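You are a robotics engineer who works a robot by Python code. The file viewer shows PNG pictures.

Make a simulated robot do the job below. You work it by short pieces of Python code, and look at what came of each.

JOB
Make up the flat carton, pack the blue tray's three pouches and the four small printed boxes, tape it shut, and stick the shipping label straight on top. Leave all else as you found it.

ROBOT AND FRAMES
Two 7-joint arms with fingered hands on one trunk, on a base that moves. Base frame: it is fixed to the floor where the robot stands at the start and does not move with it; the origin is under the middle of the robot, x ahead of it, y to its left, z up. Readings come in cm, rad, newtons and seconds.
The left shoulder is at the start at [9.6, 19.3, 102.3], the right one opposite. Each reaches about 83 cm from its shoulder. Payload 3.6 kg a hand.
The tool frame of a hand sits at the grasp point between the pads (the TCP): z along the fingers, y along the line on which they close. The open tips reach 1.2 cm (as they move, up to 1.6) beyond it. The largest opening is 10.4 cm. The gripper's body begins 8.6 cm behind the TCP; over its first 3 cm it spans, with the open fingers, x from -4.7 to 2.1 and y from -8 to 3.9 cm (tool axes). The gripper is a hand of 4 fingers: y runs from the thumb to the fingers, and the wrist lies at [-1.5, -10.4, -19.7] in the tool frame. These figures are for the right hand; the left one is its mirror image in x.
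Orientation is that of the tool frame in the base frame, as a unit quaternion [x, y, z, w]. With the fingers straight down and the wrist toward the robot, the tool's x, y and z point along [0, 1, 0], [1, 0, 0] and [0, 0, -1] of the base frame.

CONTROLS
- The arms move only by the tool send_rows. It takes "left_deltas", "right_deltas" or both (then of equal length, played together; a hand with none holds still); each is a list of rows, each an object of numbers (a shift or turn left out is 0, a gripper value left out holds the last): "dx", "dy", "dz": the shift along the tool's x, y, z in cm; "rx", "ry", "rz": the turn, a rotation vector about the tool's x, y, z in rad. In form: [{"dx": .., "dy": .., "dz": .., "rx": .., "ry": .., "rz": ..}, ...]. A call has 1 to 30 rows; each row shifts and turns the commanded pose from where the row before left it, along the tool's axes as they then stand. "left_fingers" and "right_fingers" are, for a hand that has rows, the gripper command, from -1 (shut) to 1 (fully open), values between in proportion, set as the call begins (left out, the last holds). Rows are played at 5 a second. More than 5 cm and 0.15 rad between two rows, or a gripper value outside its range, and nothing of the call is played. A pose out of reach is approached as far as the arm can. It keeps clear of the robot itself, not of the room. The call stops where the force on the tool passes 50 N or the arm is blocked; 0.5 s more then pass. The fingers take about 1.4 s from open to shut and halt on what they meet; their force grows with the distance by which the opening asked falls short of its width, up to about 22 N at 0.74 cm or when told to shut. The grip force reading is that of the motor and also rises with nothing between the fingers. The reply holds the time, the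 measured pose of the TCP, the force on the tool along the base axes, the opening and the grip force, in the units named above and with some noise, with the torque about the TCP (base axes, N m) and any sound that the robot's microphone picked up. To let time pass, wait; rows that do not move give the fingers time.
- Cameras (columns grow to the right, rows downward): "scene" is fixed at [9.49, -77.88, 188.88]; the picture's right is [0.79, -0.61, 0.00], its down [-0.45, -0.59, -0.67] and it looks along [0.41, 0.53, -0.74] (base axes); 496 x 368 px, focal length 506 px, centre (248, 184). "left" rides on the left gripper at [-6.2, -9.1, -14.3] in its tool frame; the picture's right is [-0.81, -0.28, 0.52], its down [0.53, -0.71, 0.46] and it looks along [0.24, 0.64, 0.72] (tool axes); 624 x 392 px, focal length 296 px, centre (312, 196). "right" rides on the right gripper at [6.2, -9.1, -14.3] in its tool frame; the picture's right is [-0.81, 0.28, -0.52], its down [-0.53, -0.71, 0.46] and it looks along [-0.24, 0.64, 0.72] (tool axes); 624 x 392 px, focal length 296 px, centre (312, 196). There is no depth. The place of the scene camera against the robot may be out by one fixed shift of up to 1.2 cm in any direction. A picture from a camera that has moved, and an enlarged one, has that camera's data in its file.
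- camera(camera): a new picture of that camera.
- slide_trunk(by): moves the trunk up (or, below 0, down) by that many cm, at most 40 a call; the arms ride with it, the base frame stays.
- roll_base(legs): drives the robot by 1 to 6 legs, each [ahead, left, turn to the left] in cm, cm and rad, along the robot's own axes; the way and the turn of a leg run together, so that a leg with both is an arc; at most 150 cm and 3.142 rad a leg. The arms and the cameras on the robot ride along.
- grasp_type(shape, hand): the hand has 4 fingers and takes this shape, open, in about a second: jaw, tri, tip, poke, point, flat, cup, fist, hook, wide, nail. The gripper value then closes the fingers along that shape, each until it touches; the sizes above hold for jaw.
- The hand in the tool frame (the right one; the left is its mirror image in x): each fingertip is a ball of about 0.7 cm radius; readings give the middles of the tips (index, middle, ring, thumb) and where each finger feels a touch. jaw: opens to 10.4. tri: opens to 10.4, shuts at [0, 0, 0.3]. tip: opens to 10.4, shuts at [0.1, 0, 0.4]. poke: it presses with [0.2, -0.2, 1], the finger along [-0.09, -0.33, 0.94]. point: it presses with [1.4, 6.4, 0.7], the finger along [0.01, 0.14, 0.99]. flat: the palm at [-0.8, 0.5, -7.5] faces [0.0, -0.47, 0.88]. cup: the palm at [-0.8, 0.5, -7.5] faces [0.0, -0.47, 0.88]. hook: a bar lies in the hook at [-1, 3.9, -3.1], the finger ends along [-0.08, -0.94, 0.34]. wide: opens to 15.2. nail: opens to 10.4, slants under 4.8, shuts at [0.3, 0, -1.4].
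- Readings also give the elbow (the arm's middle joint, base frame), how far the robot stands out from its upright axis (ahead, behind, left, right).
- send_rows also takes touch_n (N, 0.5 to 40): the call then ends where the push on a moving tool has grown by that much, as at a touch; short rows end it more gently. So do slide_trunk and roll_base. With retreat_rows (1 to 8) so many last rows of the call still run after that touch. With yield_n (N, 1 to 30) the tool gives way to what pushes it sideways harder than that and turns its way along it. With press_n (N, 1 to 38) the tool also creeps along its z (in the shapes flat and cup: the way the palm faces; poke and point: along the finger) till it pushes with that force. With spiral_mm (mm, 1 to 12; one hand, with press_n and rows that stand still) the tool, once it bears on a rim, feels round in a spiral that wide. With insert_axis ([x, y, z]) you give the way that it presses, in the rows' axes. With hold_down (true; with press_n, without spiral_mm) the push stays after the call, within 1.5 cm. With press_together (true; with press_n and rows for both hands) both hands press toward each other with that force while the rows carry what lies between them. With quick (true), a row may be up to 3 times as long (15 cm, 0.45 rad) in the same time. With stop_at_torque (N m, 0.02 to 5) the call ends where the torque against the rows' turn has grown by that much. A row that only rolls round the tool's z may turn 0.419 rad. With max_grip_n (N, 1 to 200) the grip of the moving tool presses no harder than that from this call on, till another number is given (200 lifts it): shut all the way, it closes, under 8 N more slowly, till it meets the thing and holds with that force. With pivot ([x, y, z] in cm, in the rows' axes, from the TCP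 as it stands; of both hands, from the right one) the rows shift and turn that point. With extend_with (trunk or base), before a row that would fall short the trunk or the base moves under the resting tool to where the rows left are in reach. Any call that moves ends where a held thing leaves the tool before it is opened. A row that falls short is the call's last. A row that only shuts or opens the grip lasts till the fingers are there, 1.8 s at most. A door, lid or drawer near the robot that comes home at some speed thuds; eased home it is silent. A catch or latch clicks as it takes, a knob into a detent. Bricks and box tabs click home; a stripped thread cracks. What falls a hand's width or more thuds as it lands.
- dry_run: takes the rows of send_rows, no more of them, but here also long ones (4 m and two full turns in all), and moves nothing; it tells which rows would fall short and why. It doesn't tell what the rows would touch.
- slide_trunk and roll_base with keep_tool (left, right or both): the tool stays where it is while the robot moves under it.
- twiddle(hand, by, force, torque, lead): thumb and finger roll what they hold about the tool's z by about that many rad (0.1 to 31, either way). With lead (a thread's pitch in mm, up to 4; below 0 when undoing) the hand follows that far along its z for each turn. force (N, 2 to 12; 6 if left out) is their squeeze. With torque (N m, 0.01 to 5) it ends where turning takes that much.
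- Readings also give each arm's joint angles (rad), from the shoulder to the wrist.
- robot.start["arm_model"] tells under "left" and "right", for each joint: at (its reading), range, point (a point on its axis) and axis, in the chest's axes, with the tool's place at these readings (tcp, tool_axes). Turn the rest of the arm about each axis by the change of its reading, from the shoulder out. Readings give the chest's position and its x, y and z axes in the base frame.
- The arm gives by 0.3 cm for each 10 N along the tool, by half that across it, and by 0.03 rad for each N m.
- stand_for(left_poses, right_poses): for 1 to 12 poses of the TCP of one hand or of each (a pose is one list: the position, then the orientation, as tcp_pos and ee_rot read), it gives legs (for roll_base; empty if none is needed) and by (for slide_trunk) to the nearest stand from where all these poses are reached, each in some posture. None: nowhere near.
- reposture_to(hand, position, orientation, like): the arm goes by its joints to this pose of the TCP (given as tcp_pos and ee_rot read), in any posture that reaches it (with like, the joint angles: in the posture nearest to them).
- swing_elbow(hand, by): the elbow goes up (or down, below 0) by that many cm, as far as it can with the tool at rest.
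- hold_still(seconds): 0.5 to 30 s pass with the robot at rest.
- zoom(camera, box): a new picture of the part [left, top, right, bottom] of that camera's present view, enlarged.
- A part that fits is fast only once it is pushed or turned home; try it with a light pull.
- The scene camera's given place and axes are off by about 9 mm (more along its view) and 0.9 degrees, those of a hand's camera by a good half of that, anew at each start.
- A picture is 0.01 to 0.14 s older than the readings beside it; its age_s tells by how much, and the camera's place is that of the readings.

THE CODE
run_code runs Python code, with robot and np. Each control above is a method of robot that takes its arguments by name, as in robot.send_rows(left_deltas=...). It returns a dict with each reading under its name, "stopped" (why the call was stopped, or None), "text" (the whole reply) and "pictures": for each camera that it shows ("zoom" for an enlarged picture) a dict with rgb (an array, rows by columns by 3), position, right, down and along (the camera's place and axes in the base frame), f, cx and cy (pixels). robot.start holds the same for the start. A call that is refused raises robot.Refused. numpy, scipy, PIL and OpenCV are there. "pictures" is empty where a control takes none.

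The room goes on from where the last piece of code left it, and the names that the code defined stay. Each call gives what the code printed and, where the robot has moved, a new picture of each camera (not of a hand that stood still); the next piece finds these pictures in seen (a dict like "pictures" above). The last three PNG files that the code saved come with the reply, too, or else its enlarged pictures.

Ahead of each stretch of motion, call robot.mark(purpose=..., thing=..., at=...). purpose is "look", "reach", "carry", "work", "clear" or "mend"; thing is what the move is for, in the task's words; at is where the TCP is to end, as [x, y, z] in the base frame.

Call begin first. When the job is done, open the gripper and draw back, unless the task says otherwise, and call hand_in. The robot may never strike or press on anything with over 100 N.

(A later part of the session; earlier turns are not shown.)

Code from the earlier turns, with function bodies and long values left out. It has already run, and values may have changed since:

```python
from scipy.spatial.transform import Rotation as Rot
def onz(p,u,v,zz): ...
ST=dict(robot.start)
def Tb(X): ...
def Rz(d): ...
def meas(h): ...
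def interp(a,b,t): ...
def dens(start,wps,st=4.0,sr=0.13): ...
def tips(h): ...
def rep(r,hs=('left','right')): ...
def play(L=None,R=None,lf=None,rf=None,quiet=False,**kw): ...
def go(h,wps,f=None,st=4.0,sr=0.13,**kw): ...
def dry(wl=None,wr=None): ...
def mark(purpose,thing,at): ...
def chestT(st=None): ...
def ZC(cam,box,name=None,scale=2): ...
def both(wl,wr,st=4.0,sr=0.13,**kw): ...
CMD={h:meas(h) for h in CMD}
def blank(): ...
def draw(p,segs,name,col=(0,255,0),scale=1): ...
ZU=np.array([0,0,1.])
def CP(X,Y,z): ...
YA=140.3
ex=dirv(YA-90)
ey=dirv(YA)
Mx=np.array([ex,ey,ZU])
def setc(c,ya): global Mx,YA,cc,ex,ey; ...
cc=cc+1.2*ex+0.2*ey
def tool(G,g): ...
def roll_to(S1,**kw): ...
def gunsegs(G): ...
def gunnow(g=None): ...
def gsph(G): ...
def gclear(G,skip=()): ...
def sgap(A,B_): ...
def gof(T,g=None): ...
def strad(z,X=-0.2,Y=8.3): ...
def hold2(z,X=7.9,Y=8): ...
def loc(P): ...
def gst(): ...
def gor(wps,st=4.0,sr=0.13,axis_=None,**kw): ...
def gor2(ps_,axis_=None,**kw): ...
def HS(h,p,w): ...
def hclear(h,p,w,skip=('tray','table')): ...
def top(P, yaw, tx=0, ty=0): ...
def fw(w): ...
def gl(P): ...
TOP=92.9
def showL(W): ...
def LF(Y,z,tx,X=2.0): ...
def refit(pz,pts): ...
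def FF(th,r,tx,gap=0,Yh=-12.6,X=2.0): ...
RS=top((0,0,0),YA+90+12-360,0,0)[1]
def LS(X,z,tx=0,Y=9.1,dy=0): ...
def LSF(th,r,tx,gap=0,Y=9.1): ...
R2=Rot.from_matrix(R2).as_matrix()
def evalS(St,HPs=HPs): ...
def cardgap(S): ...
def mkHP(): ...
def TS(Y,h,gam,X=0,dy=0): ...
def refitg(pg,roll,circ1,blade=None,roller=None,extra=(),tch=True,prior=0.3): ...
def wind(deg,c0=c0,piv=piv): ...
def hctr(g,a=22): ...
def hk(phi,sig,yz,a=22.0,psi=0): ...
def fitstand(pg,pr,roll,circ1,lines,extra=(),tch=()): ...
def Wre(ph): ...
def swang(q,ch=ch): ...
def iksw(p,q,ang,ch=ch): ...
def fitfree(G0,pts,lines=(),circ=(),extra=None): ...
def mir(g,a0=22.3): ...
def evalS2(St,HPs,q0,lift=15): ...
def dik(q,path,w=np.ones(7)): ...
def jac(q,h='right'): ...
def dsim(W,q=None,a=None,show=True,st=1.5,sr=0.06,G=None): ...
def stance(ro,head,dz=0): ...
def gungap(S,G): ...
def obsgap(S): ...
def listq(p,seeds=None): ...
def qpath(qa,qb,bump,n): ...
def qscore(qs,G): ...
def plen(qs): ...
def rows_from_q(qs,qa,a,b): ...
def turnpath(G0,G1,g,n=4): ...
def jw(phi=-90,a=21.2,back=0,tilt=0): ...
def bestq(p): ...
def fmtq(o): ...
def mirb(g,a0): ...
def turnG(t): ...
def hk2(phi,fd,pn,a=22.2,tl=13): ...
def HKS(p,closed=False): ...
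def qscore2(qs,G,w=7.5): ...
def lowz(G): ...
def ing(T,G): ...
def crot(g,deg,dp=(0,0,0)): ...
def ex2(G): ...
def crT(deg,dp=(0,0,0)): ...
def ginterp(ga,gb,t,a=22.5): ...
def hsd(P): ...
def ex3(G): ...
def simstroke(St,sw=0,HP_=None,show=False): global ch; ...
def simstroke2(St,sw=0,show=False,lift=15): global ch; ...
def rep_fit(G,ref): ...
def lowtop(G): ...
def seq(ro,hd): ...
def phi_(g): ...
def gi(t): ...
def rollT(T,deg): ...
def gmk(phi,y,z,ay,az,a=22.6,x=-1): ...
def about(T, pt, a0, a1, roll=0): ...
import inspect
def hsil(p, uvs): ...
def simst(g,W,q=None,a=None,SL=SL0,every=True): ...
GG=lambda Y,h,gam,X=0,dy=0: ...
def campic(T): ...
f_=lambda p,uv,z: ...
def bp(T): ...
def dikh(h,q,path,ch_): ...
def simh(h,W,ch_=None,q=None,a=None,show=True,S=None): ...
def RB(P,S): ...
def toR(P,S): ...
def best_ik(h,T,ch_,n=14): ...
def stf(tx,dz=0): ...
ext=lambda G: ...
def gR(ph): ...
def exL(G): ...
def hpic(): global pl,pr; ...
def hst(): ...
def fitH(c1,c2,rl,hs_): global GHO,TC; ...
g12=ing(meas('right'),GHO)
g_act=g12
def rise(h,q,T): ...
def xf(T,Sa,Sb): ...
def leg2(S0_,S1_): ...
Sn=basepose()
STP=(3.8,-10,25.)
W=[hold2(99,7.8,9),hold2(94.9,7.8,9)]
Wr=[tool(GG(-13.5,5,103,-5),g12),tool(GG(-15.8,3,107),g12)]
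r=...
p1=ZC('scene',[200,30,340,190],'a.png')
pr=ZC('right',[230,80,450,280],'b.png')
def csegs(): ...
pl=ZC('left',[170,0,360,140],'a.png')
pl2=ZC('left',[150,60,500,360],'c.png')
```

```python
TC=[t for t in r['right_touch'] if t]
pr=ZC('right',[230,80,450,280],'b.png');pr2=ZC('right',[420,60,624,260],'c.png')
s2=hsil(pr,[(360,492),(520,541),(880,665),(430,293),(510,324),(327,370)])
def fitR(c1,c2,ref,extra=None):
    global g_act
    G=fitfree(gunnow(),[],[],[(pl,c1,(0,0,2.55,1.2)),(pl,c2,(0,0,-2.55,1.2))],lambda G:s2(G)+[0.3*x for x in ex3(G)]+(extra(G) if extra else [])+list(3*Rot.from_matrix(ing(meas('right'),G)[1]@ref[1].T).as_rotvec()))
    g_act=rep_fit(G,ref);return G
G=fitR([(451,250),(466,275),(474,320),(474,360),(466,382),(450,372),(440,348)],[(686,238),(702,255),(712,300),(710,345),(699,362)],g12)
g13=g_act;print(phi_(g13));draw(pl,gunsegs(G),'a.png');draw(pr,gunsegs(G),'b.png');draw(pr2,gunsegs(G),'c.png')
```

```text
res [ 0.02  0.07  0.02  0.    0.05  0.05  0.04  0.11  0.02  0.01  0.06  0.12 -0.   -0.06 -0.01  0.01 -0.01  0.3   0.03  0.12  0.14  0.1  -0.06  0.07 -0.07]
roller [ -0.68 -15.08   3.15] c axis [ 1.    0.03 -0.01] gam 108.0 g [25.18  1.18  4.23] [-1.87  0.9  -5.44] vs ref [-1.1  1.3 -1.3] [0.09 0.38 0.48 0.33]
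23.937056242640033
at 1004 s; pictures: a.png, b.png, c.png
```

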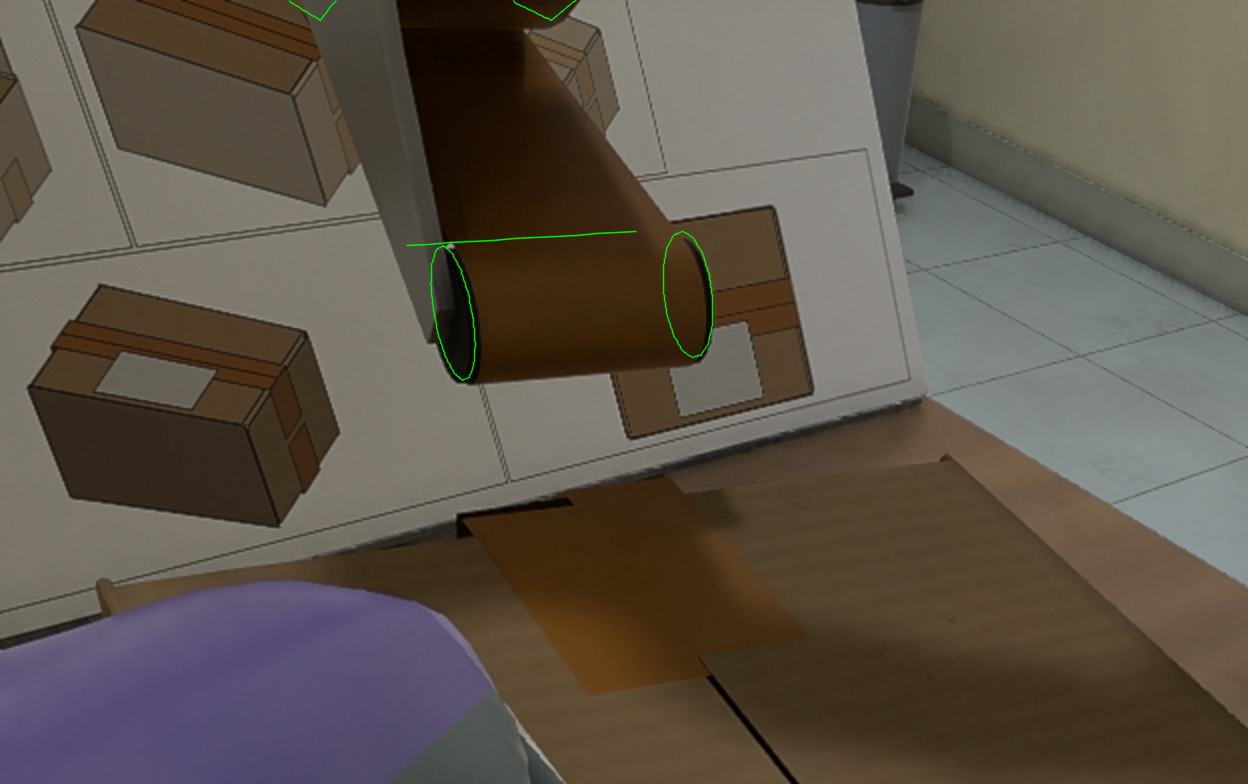

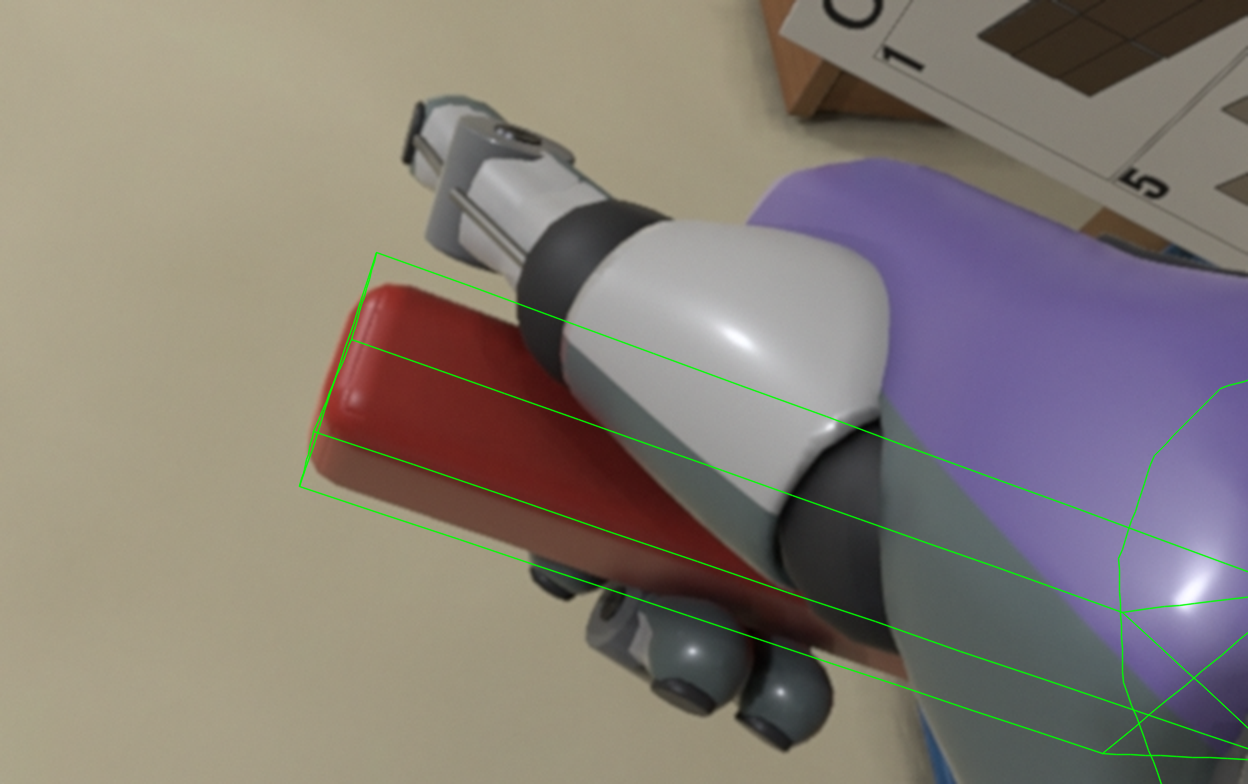

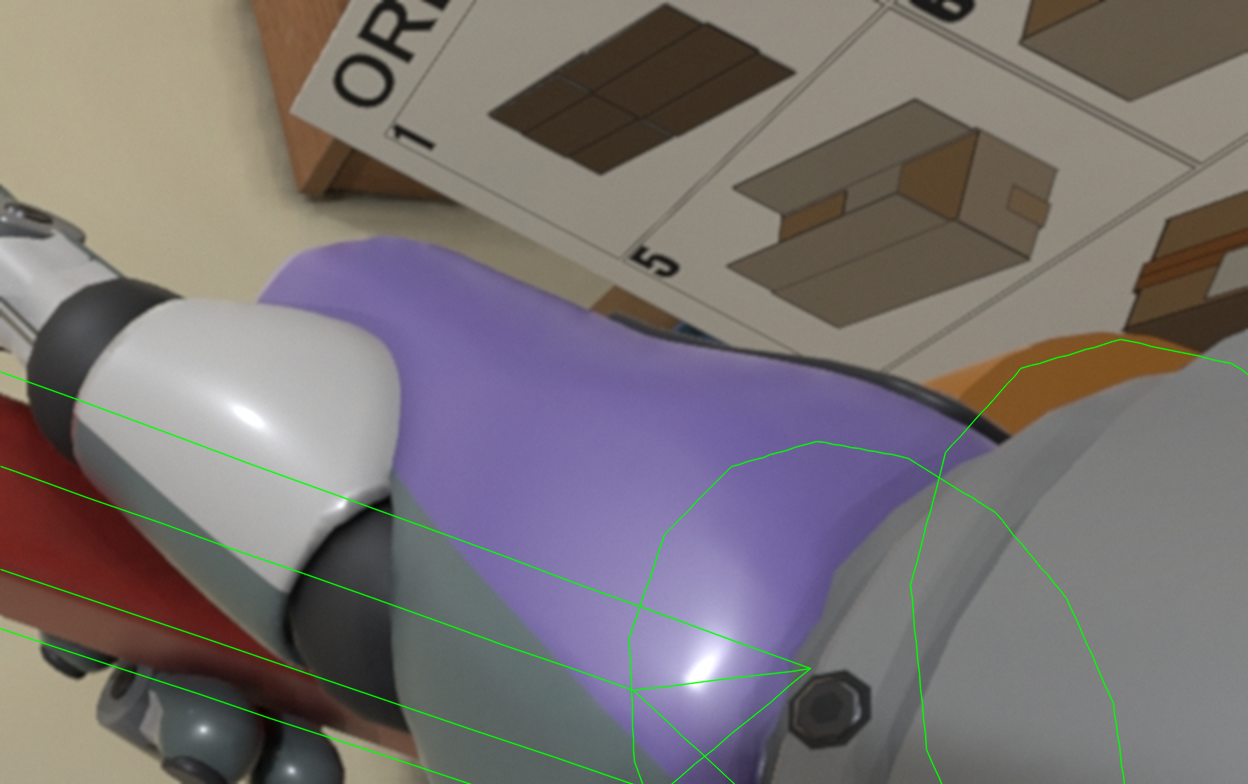

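```python
g_act=g13
mark('work','start the tape on the far end wall',TS(-14.2,-5,110,-0.2)[0])
W=[TS(-15.4,1.5,109,-0.2),TS(-15.3,-5,110,-0.2)];simh('right',W+[TS(-13.2,-5,110,-0.2)]);print(cardgap(np.r_[gsph(gof(W[-1])),HKS(W[-1],True)]),gclear(gof(W[-1])))
r=gor(W,st=2,sr=0.08)
r=gor([TS(-13.6,-5,110,-0.2)],st=0.3,touch_n=2.0)
print('cmd',loc(gof(CMD['right'])[0])-[0,0,TOP],ST['right_fingertips'])
pl=ZC('left',[170,0,360,140],'a.png');draw(pl,gunsegs(gunnow())+csegs(),'a.png');blank()
```

```text
right [ 82.  12. 118.] [ 1.6  0.3 -0.2  0.9  1.4 -0.7  1.2] e0.0 m0.67 (12.7, 'label') elb [ 47. -19. 106.]
   right [ 82.  12. 111.] [ 1.5  0.2 -0.2  0.8  1.5 -0.7  1. ] e0.0 m0.63 (10.5, 'label') elb [ 46. -18. 103.]
   right [ 80.  13. 111.] [ 1.4  0.2 -0.2  1.   1.5 -0.6  1.1] e0.0 m0.64 (8.5, 'label') elb [ 45. -19. 101.]
9.8 (1.0, 'carton')
  > stops so far: 1
roller [ -0.29 -15.08  -4.79] gam 109.9 F [-1.03  0.07 -4.2 ] M [ 0.05 -0.13 -0.05] | left F [-5.5 -6.3 26.2]
t 1007.6 stopped: stopped in row 6 (right hand): the force on the tool changed by as much as was asked; the commanded pose now lies on the row's line, as far along as the tool got
  right p [ 80.52  12.51 111.12] err [-0.08  0.01 -0.03] 0.6deg F [ 2.06 -0.77 -4.3 ] M [ 0.04 -0.37  0.13] gap 1.57 grip 22.3 
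      q [ 1.45  0.24 -0.2   0.94  1.47 -0.63  1.07] elbow [ 45.07 -19.1  101.76]
  > left_still pressing with: 28
  > left_touch: [-, -, [2.97, -0.69, 0.32], -]
  > right_touch: [[0.56, 0.63, -2.94], [-0.93, 0.33, -3.17], [-2.63, 0.52, -3.47], [2.91, 0.59, -6.29]]
  > right joints allow a turn about the tool's z of: [0.698, -0.349]
  > stops so far: 1
  > stopped in row 6 (right hand): the force on the tool changed by as much as was asked; the commanded pose now lies on the row's line, as far along as the tool got
  > stops so far: 1
  > stopped in row 6 (right hand): the force on the tool changed by as much as was asked; the commanded pose now lies on the row's line, as far along as the tool got
roller [ -0.32 -13.77  -5.12] gam 109.4 F [-0.19 -2.19 -4.3 ] M [-0.34 -0.14  0.13] | left F [-5.8 -7.  26.5]
cmd [ -0.32 -13.77  -5.12] [[0.6, 0.78, -2.61], [-1.02, -0.84, -4.11], [-2.64, -0.52, -3.92], [5.17, 4.8, -4.17]]
at 1008 s; pictures: scene, right, a.png, x.png
```

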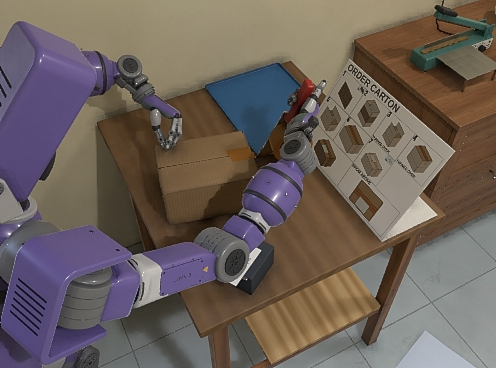

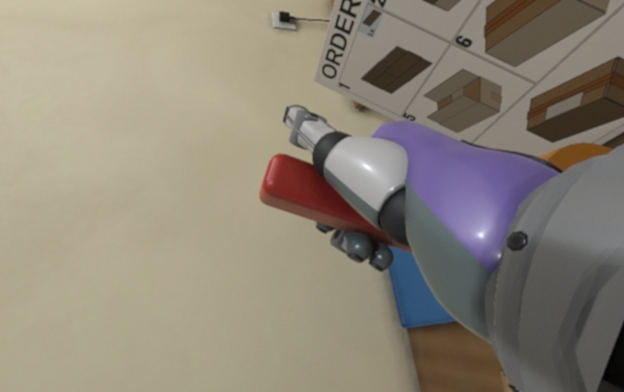

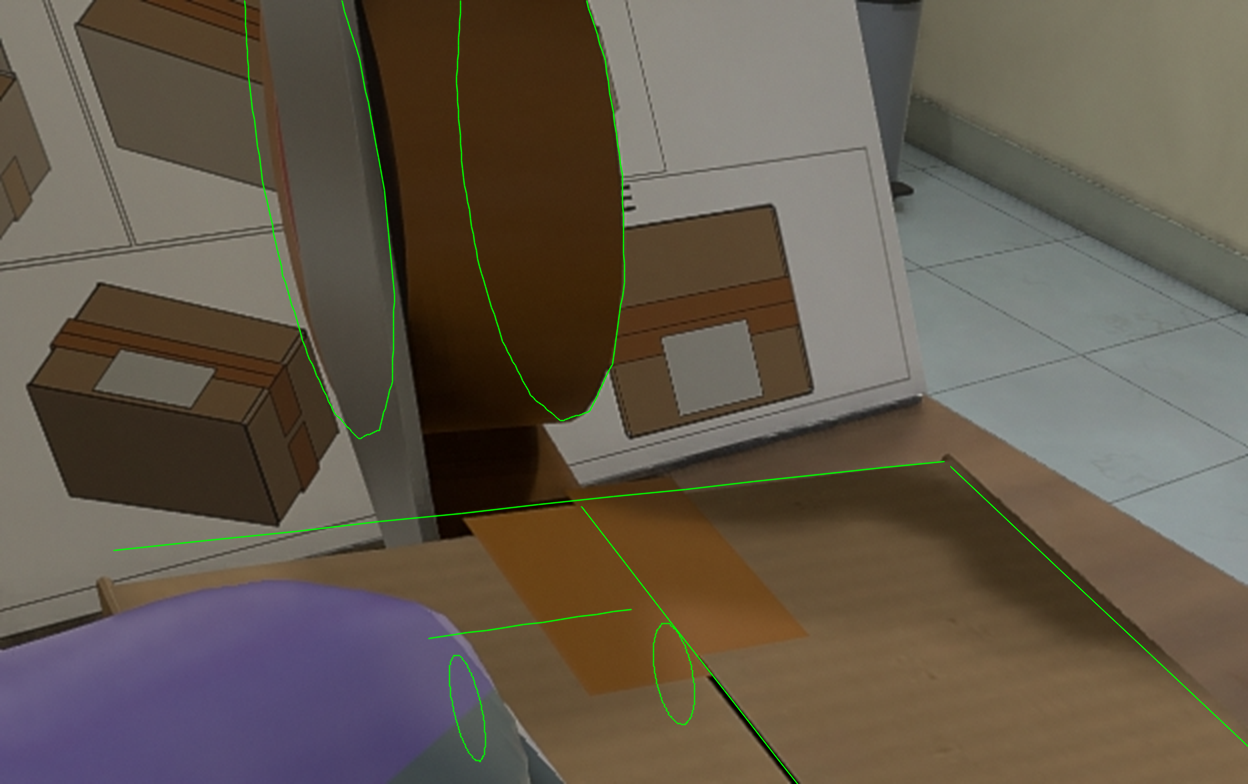

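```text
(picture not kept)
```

```python
w=TS(-13.05,-5,110.5,-0.2)
r=gor2([interp(CMD['right'],w,0.5),w,w,w,w]);print(ST['right_fingertips'],r.get('right_touch'),(Mx@Tb(r['right_mean force'])).round(2))
pl=ZC('left',[170,0,360,140],'a.png');draw(pl,gunsegs(gunnow())+csegs(),'a.png');pr=ZC('right',[230,80,450,280],'b.png');draw(pr,gunsegs(gunnow()),'b.png');blank()
```

```text
> right_mean force: [1.63, -0.83, -4.22]
roller [ -0.34 -13.11  -4.83] gam 110.3 F [-0.15 -2.05 -2.7 ] M [-0.48 -0.13  0.09] | left F [-5.7 -6.3 26.9]
[[0.6, 0.78, -2.61], [-1.02, -0.84, -4.11], [-2.64, -0.52, -3.92], [5.21, 4.67, -4.21]] [[0.77, 0.62, -3.02], [-0.93, 0.29, -3.2], [-2.61, 0.49, -3.48], [2.96, 0.46, -6.29]] [-0.06 -1.83 -4.22]
at 1010 s; pictures: scene, a.png, b.png, x.png
```

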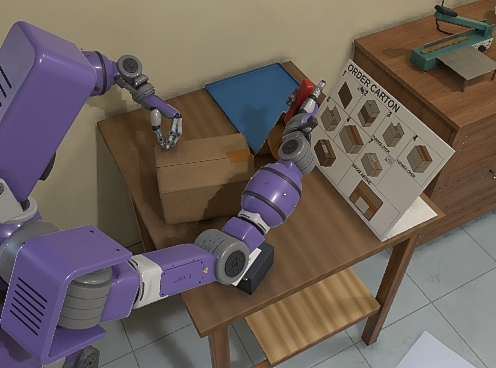

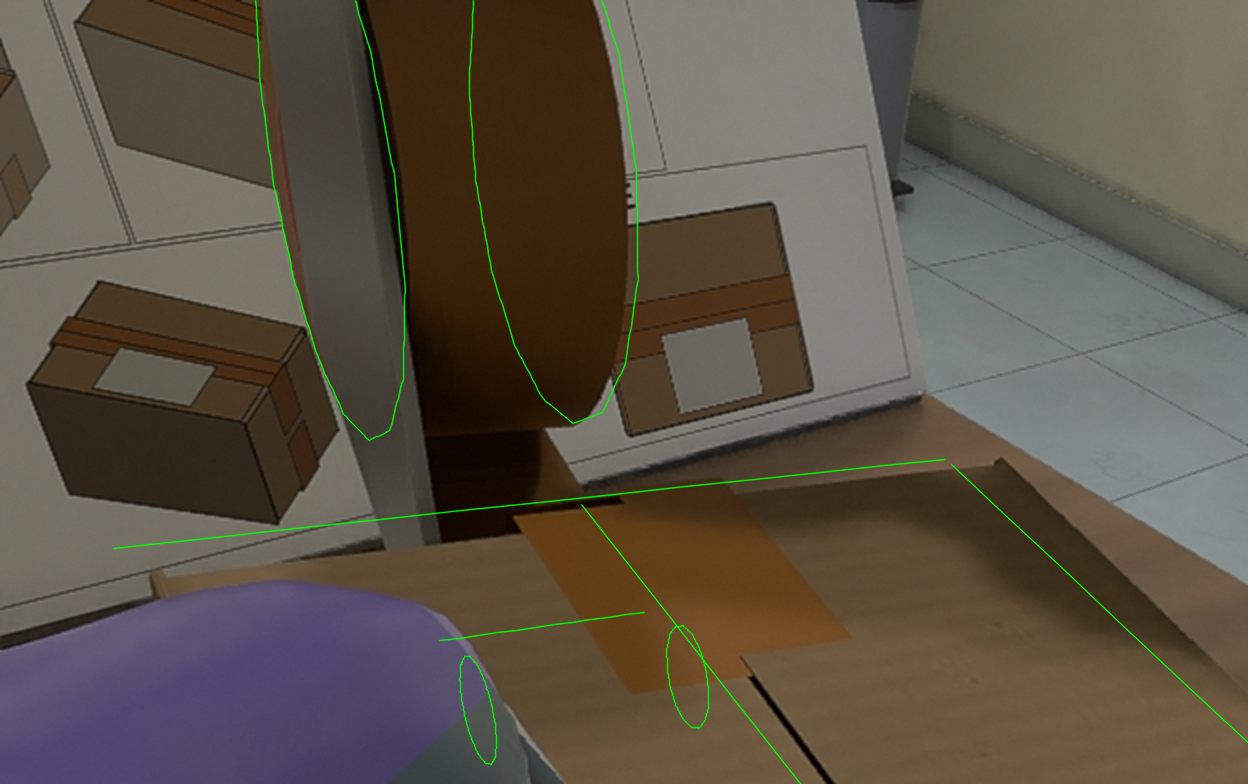

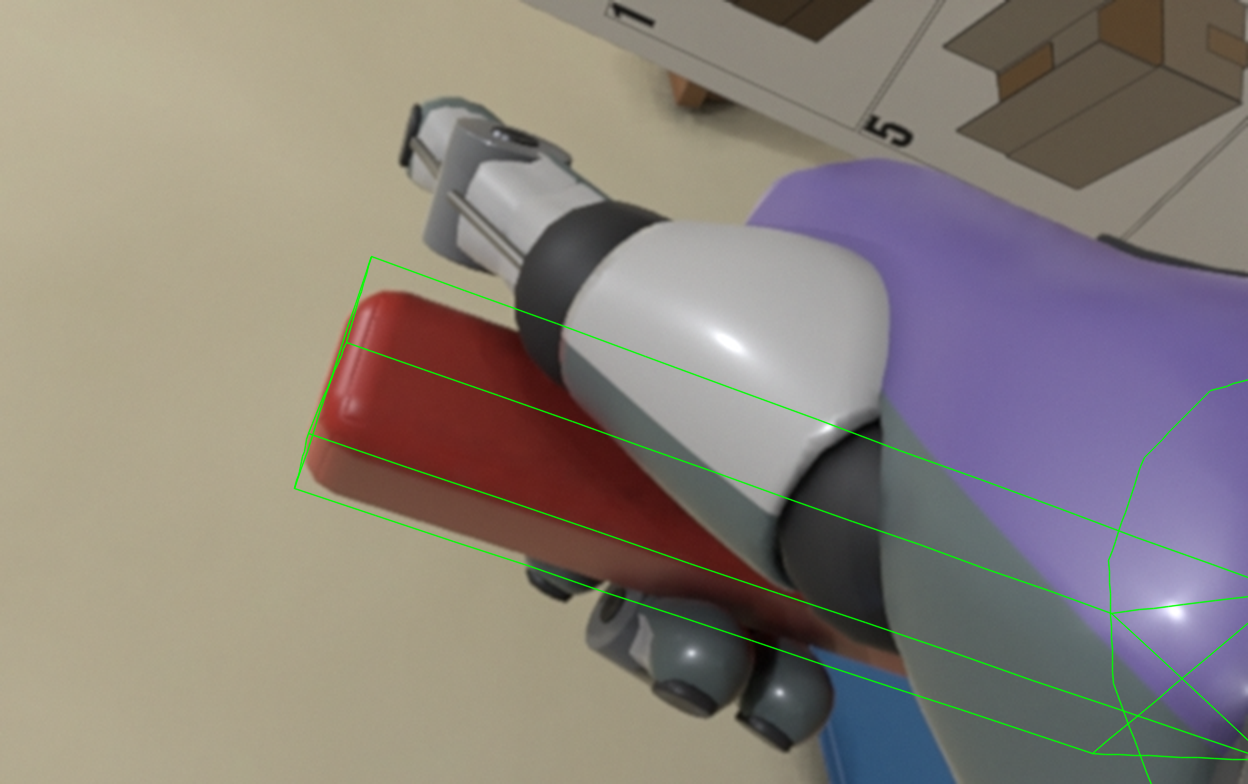

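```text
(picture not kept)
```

```python
pl2=ZC('left',[150,60,500,360],'c.png');draw(pl2,csegs(),'a.png');blank()
```

```text
at 1010 s; pictures: c.png, a.png, x.png
```

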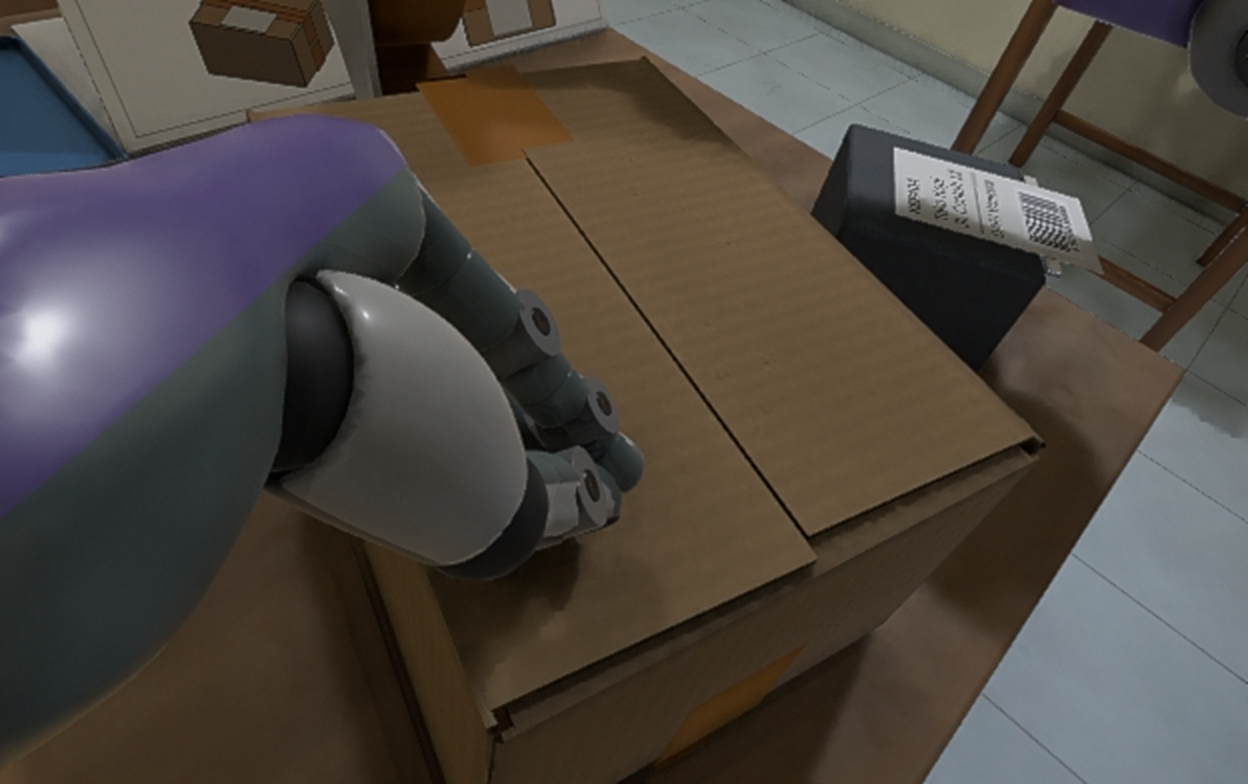

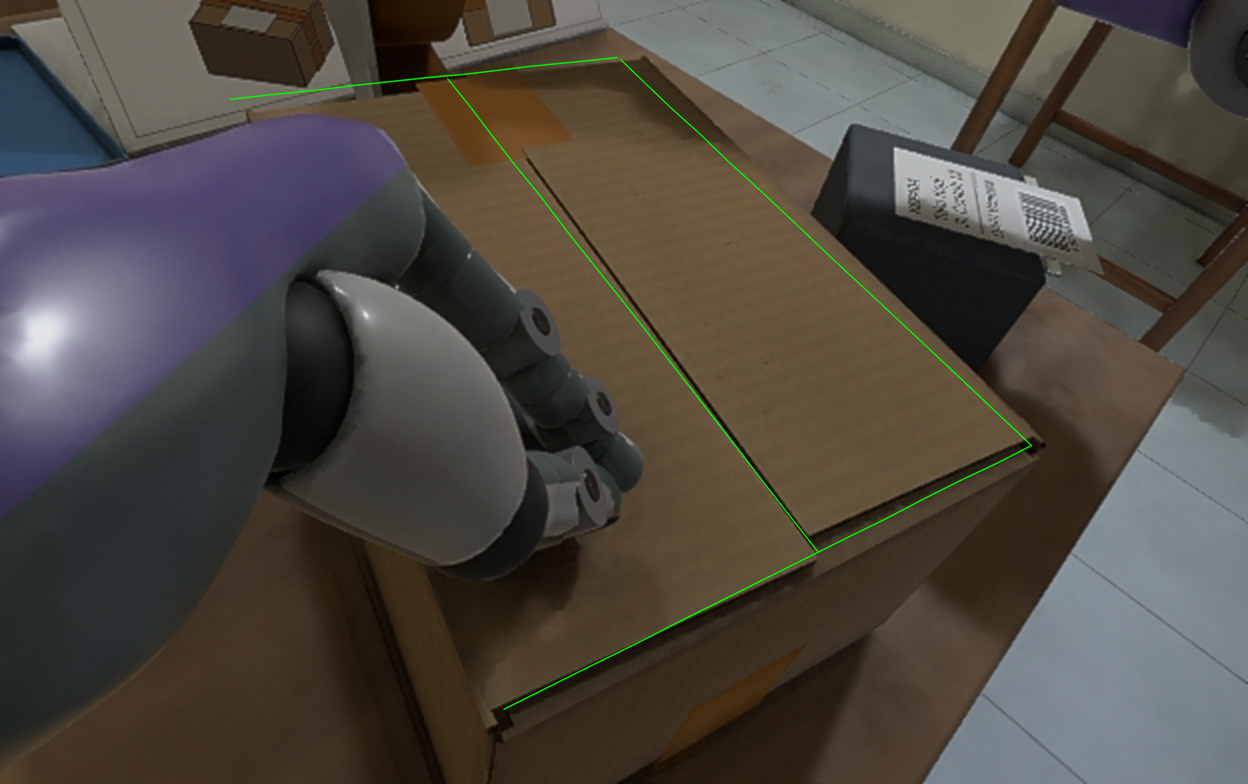

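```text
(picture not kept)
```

```python
def rigid(A,B_):
    A,B_=np.array(A)[:,:2],np.array(B_)[:,:2];a,b=A-A.mean(0),B_-B_.mean(0);th=np.arctan2((a[:,0]*b[:,1]-a[:,1]*b[:,0]).sum(),(a*b).sum());R_=Rz(np.degrees(th))[:2,:2]
    print('rot',np.degrees(th).round(2),'res',np.linalg.norm(a@R_.T-b,axis=1).round(2));return (lambda P:(np.array(P)[:2]-A.mean(0))@R_.T+B_.mean(0)),np.degrees(th)
bef=[(620,56),(1022,426),(800,522),(504,153),(502,721)];aft=[(645,58),(1044,443),(807,536),(527,153),(496,727)]
A=[onz(pl2,*uv,TOP) for uv in bef];KP=[loc(x) for x in A];print(KP)
fn,th=rigid(A,[onz(pl2,*uv,TOP) for uv in aft])
CMD['right']=(meas('right')[0],CMD['right'][1])
setc(fn(cc),YA+th);print(cc,YA,loc(gunnow()[0]))
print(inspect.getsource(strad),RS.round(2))
RS=top(cc,YA+90,0)[1] if False else Rz(th)@RS;R2=Rz(th)@R2
Lm=meas('left');CMD['left']=Lm
WL=[(Lm[0]+[0,0,3.5],Lm[1]),strad(97.5),strad(95.2)];simh('left',WL);dry(WL,None);blank()
```

```text
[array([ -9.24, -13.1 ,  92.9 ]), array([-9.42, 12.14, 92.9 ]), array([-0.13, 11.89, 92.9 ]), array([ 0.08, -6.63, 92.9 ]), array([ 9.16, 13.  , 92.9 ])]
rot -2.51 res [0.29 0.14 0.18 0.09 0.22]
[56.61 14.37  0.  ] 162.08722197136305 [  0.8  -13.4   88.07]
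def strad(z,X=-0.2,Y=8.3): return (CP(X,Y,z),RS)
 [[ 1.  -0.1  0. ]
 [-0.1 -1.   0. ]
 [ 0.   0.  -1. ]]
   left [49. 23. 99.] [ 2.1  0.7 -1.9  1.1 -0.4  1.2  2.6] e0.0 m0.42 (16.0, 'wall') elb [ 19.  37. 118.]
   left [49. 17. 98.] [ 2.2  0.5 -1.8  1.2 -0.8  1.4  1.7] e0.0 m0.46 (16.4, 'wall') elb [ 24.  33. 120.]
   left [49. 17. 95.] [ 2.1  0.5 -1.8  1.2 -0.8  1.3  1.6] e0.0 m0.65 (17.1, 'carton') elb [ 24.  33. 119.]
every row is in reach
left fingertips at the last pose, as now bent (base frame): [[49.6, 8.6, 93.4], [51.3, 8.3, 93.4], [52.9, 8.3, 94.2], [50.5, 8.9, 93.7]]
at 1010 s; pictures: scene, x.png
```

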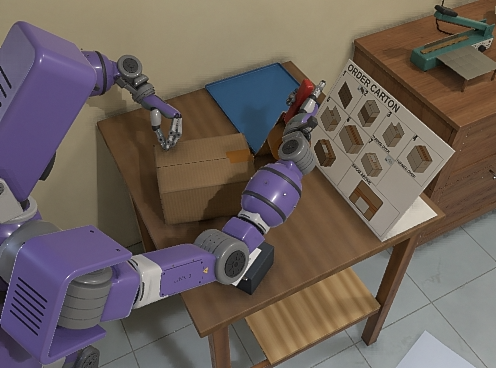

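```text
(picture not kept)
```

```python
mark('mend','hold the carton on the seam instead',strad(94.1)[0])
r=gor([TS(-14.9,-5,110,-0.2)],st=1.0)
r=go('left',[WL[0]],st=2,quiet=True);CMD['left']=(meas('left')[0],Lm[1])
r=go('left',WL[1:],f=float(fw(6)),st=2.5,sr=0.13,quiet=True);rep(r,['left']);print([loc(t) for t in tips('left')])
if not r['stopped'] and abs(ST['left_finger_gap']-6)<1:
    mark('work','hold the carton down',strad(94.1)[0])
    ax=[float(x) for x in CMD['left'][1].T@(-ZU)];w=strad(94.0)
    r=play(L=[strad(94.5),w,w,w,w,w],press_n=18,hold_down=True,insert_axis=ax,quiet=True);rep(r,['left']);print([loc(t) for t in tips('left')]);gst()
pl2=ZC('left',[0,0,624,392],'c.png');draw(pl2,csegs()+gunsegs(gunnow()),'a.png');p1=ZC('scene',[150,95,290,205],'b.png');draw(p1,csegs(),'b.png');blank()
```

```text
> stops so far: 1
roller [ -0.04 -14.62  -5.05] gam 110.6 F [-0.3 -0.5 -3.6] M [ 0.01 -0.17  0.05] | left F [-4.8 -6.8 26.7]
t 1015.3 stopped: None
  left p [48.49 16.86 95.44] err [-0.16  0.13  0.24] 1.3deg F [-0.02  0.1   0.1 ] M [ 0.01  0.01 -0.01] gap 5.78 grip 0.0 
      q [ 2.14  0.45 -1.76  1.22 -0.8   1.38  1.66] elbow [ 23.82  33.37 118.34]
  > right_touch: [[0.72, 0.58, -3.05], [-0.93, 0.28, -3.1], [-2.63, 0.44, -3.5], [2.98, 0.55, -6.29]]
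  > left joints allow a turn about the tool's z of: [4.887, -1.047]
  > stops so far: 1
[array([-3.85,  8.42, 95.05]), array([-3.66,  6.77, 95.05]), array([-3.42,  5.11, 95.4 ]), array([ 3.56,  9.22, 95.08])]
t 1016.9 stopped: None
  left p [48.44 16.76 94.17] err [0. 0. 0.] 0.0deg F [-1.2   1.12 18.8 ] M [ 0.13 -0.03  0.02] gap 6.18 grip 0.1 
      q [ 2.11  0.45 -1.76  1.22 -0.81  1.35  1.64] elbow [ 23.96  33.33 117.76]
  > left_mean force: [-0.4, 1.52, 20.51]
  > left_still pressing with: 18
  > left_touch: [[-1.04, 4.08, 1.15], [1.14, 3.48, 1.25], -, [-0.36, -4.33, 1.19]]
  > right_mean force: [-0.05, -0.31, -4.08]
  > right_touch: [[0.72, 0.55, -2.97], [-0.92, 0.29, -3.05], [-2.52, 0.47, -3.47], [2.92, 0.59, -6.37]]
  > left joints allow a turn about the tool's z of: [4.887, -1.047]
  > stops so far: 1
[array([-3.95,  8.43, 93.77]), array([-3.61,  6.87, 93.7 ]), array([-3.53,  5.12, 94.14]), array([ 3.62,  9.15, 93.86])]
roller [  0.02 -14.61  -5.15] gam 110.4 F [ 0.45  0.01 -4.2 ] M [-0.04 -0.13  0.03] | left F [ 0.7  1.5 18.8]
at 1017 s; pictures: scene, right, left, a.png, b.png, x.png
```

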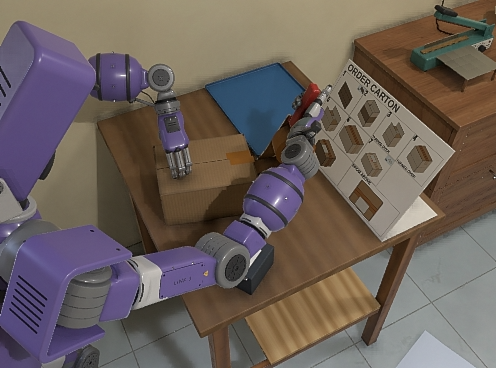

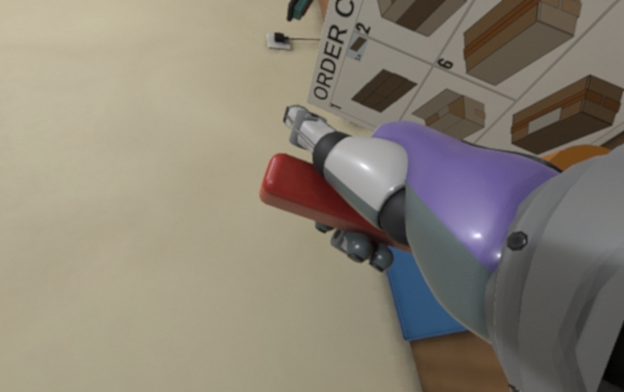

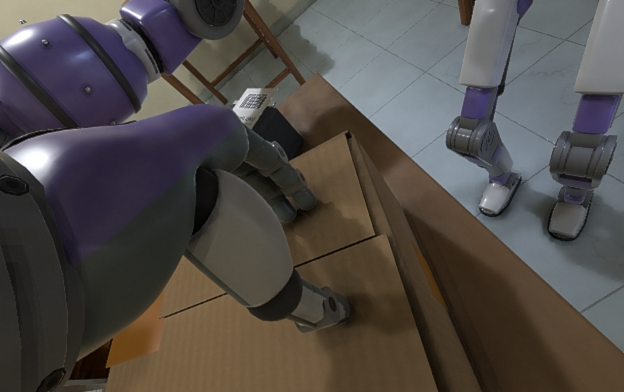

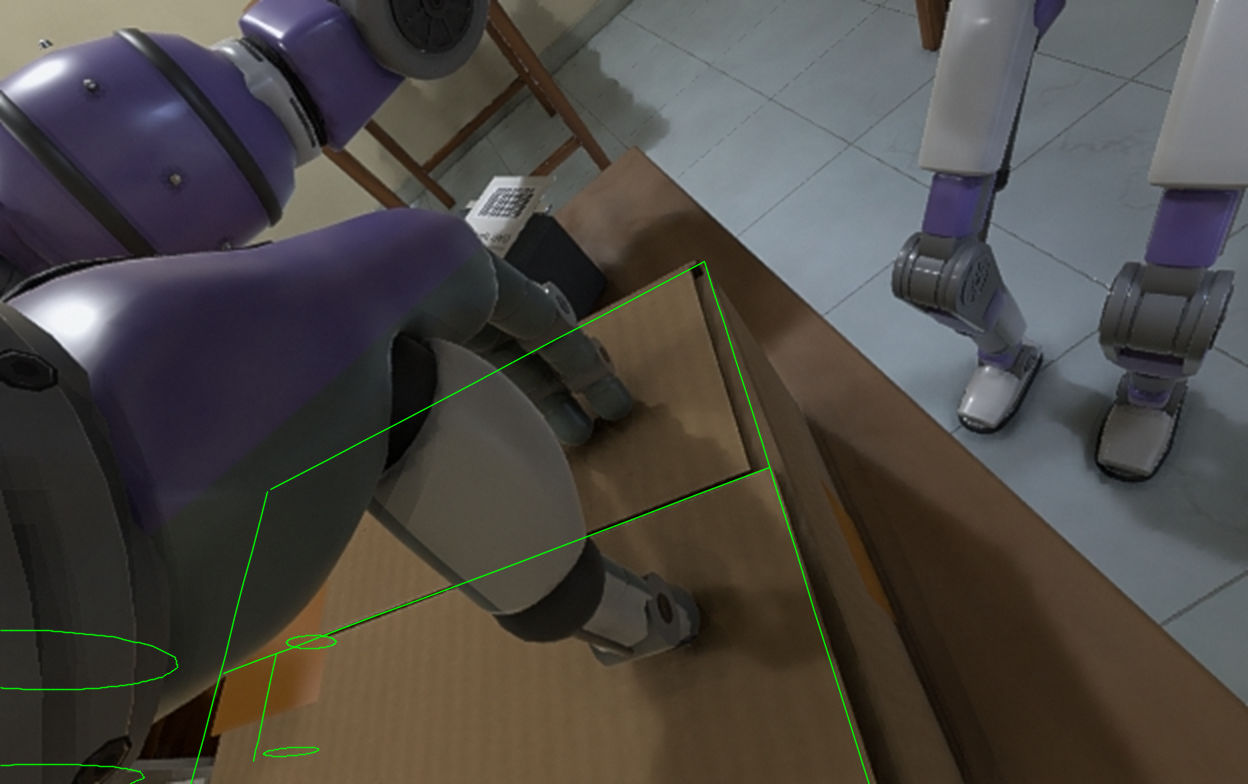

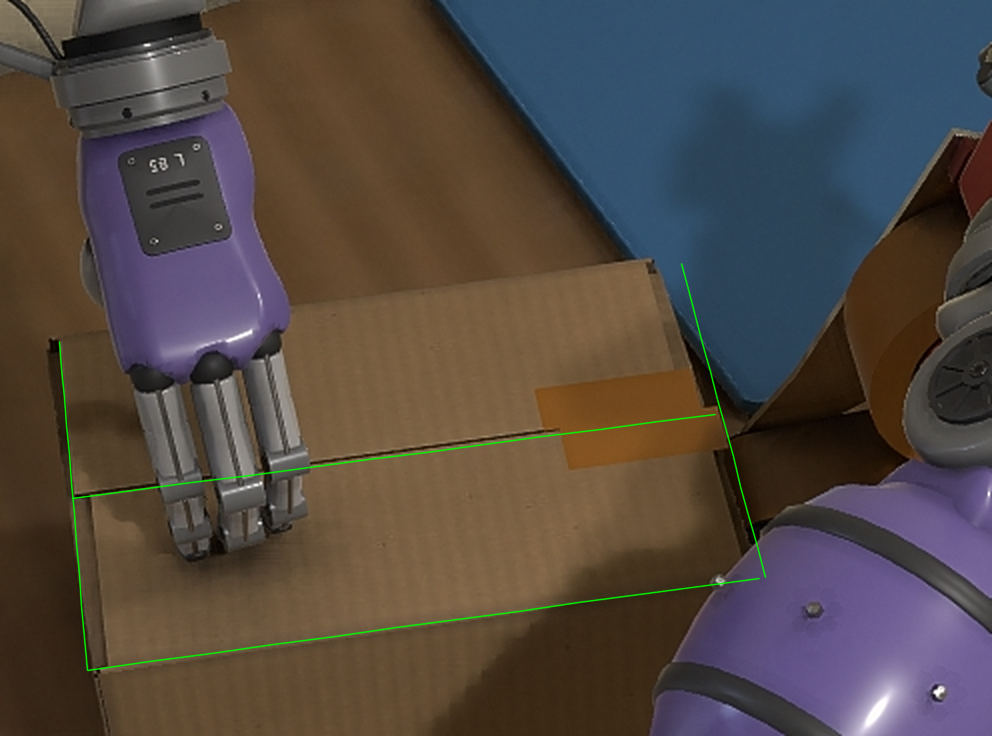

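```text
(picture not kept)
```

```python
mark('work','start the tape on the far end wall',TS(-13,-5,110.5,-0.4)[0])
w=TS(-12.9,-5,110.5,-0.4)
r=gor2([TS(-14.3,-5,110,-0.4),TS(-13.8,-5,110,-0.4),TS(-13.35,-5,110.3,-0.4),w,w,w,w]);print(ST['right_fingertips'],r.get('right_touch'),(Mx@Tb(r['right_mean force'])).round(2))
def farpic():
    global pl2,p1,pr
    pl2=ZC('left',[40,250,260,392],'c.png');draw(pl2,csegs()+gunsegs(gunnow()),'a.png');p1=ZC('scene',[205,100,315,182],'b.png');draw(p1,csegs()+gunsegs(gunnow()),'b.png');pr=ZC('right',[230,80,450,280],'c.png');draw(pr,gunsegs(gunnow()),'c.png')
farpic()
```

```text
> right_mean force: [2.7, -1.38, -3.7]
roller [ -0.23 -12.98  -5.23] gam 109.8 F [ 0.6  -3.97 -3.9 ] M [-0.88 -0.2   0.15] | left F [-0.2  1.4 19. ]
[[0.63, 0.78, -2.6], [-1.02, -0.84, -4.11], [-2.67, -0.52, -3.92], [5.25, 4.75, -4.27]] [[0.74, 0.65, -3.01], [-0.89, 0.16, -3.15], [-2.62, 0.53, -3.48], [3.02, 0.5, -6.3]] [ 0.02 -3.03 -3.7 ]
at 1018 s; pictures: scene, right, a.png, b.png, c.png
```

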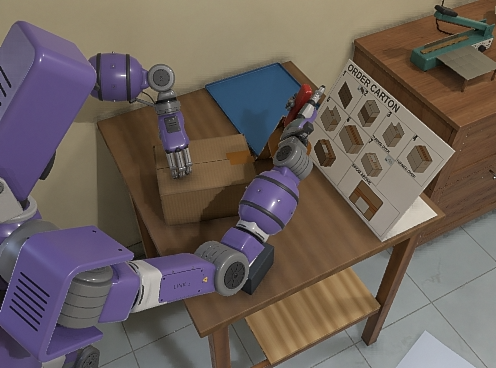

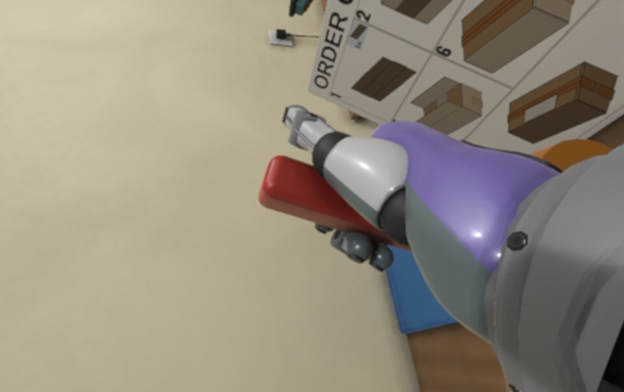

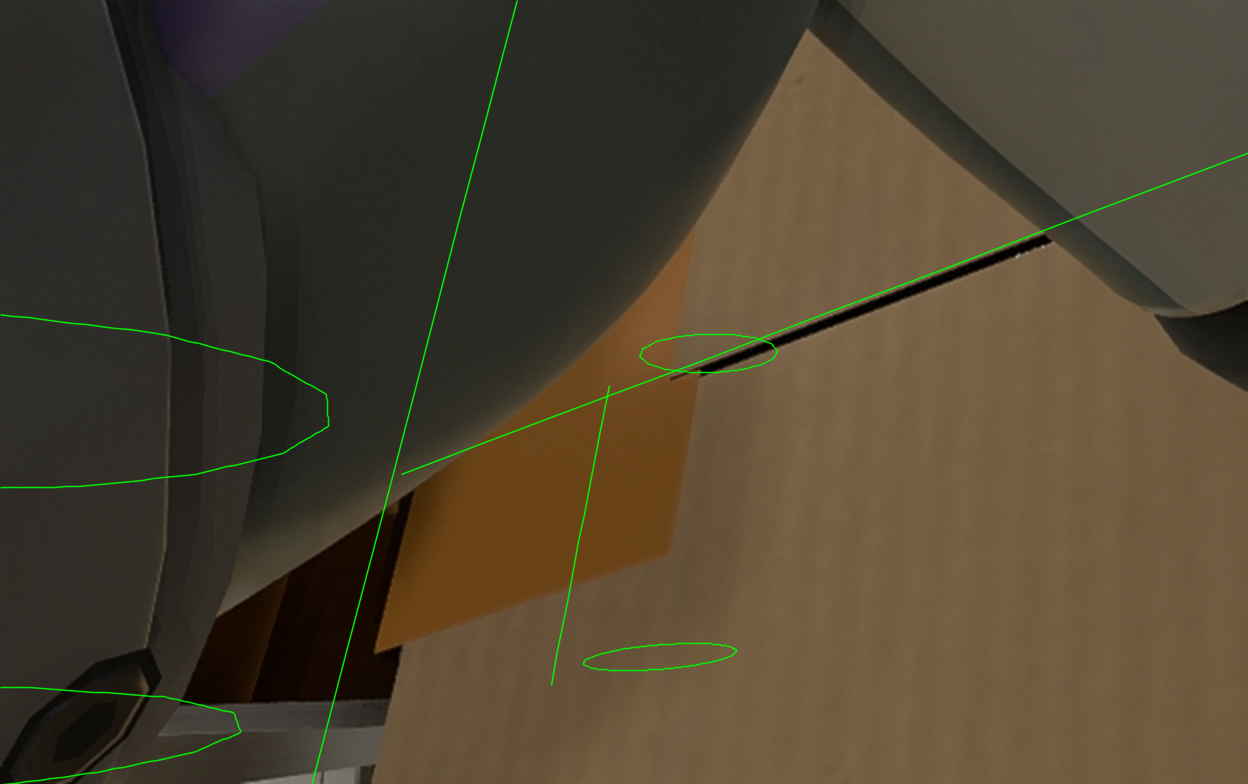

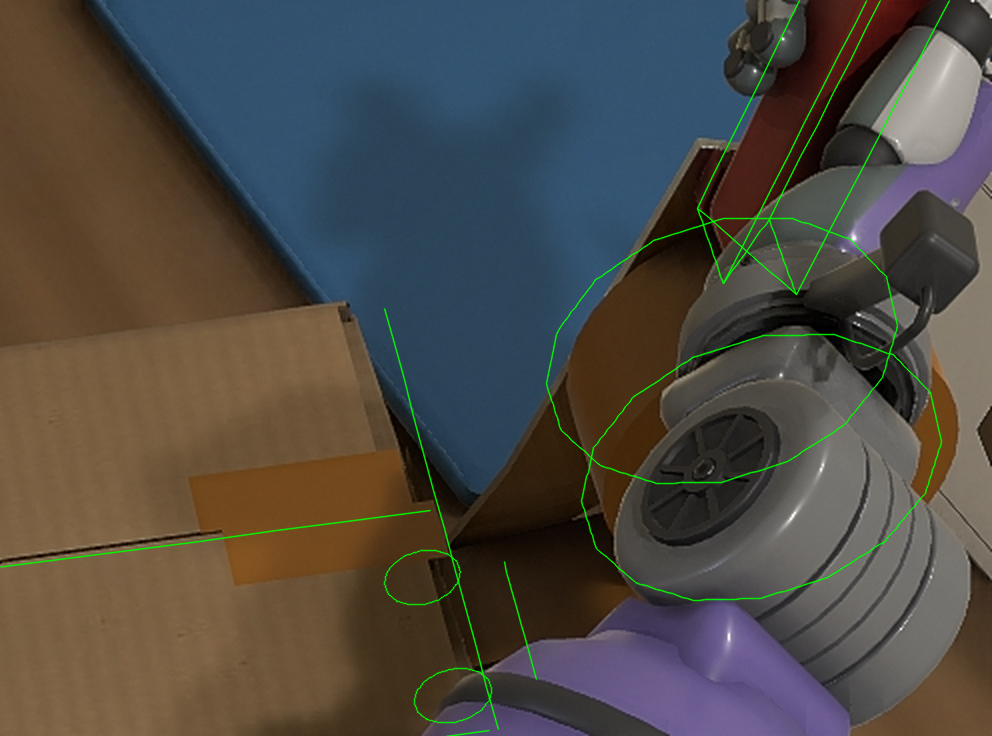

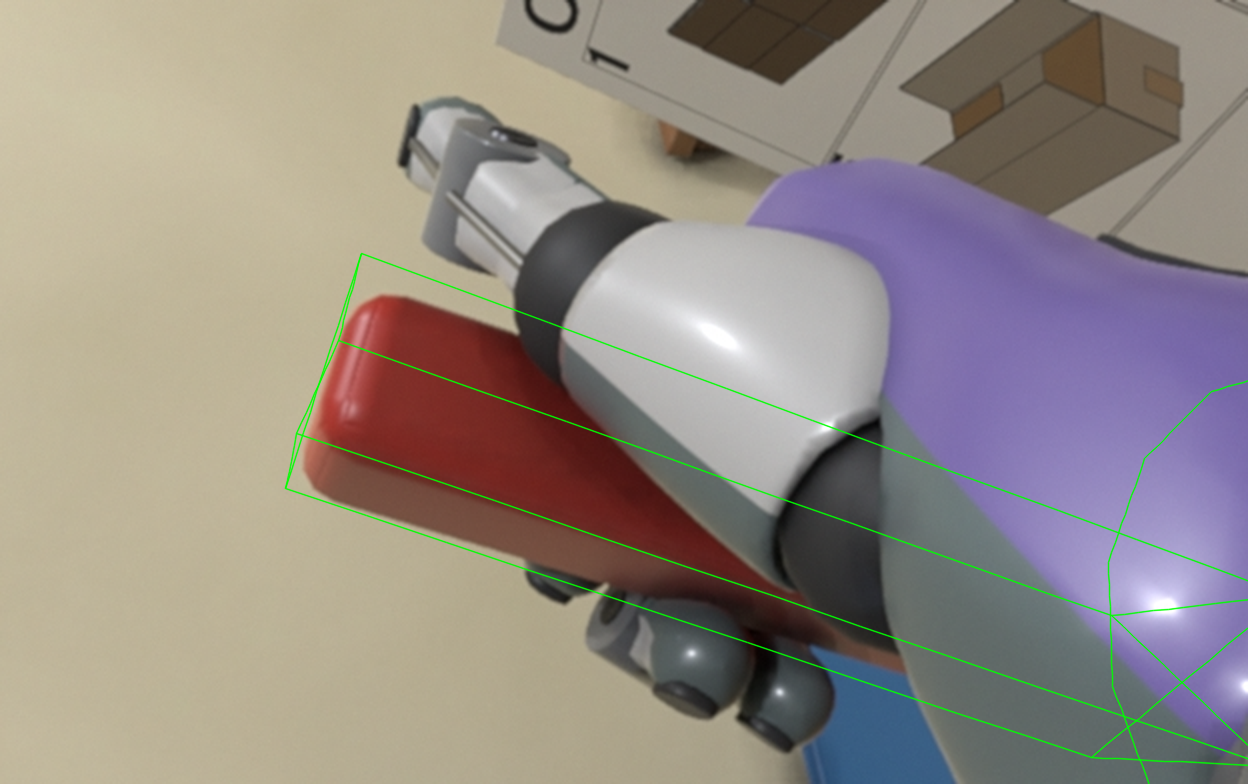

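```python
w=TS(-12.5,-5,111,-0.4)
r=gor2([w]*5,axis_=ey,press_n=4.8);print((Mx@Tb(r['right_mean force'])).round(2),'cmd',loc(gof(CMD['right'])[0])-[0,0,TOP])
c0=CMD['right'];sh_=lambda dY,dh,dX=0:(c0[0]+dY*ey+dh*ZU+dX*ex,c0[1])
r=gor2([sh_(0.1,0.45*i) for i in range(1,5)],axis_=ey,press_n=4.8);print('cmd',loc(gof(CMD['right'])[0])-[0,0,TOP],ST['right_fingertips'],r.get('right_touch'))
farpic()
```

```text
> right_mean force: [2.32, -1.32, -3.85]
  > heard: rip
roller [ -0.07 -12.51  -5.05] gam 110.6 F [ 0.59 -3.08 -4.2 ] M [-0.65 -0.14  0.04] | left F [ 0.  -0.3 17.4]
[-0.1  -2.67 -3.85] cmd [ -0.05 -12.32  -4.97]
roller [ -0.01 -12.44  -3.45] gam 110.4 F [ 0.68 -3.25 -3.4 ] M [-0.71 -0.15  0.07] | left F [ 0.4  0.9 18.2]
cmd [ -0.09 -12.21  -3.34] [[0.97, 0.62, -2.58], [-1.01, -1.01, -4.15], [-2.65, -0.45, -4.08], [5.25, 4.75, -4.27]] [[0.87, 0.48, -2.97], [-0.92, 0.06, -3.2], [-2.59, 0.42, -3.61], [2.92, 0.52, -6.32]]
at 1021 s; pictures: scene, right, a.png, b.png, c.png
```

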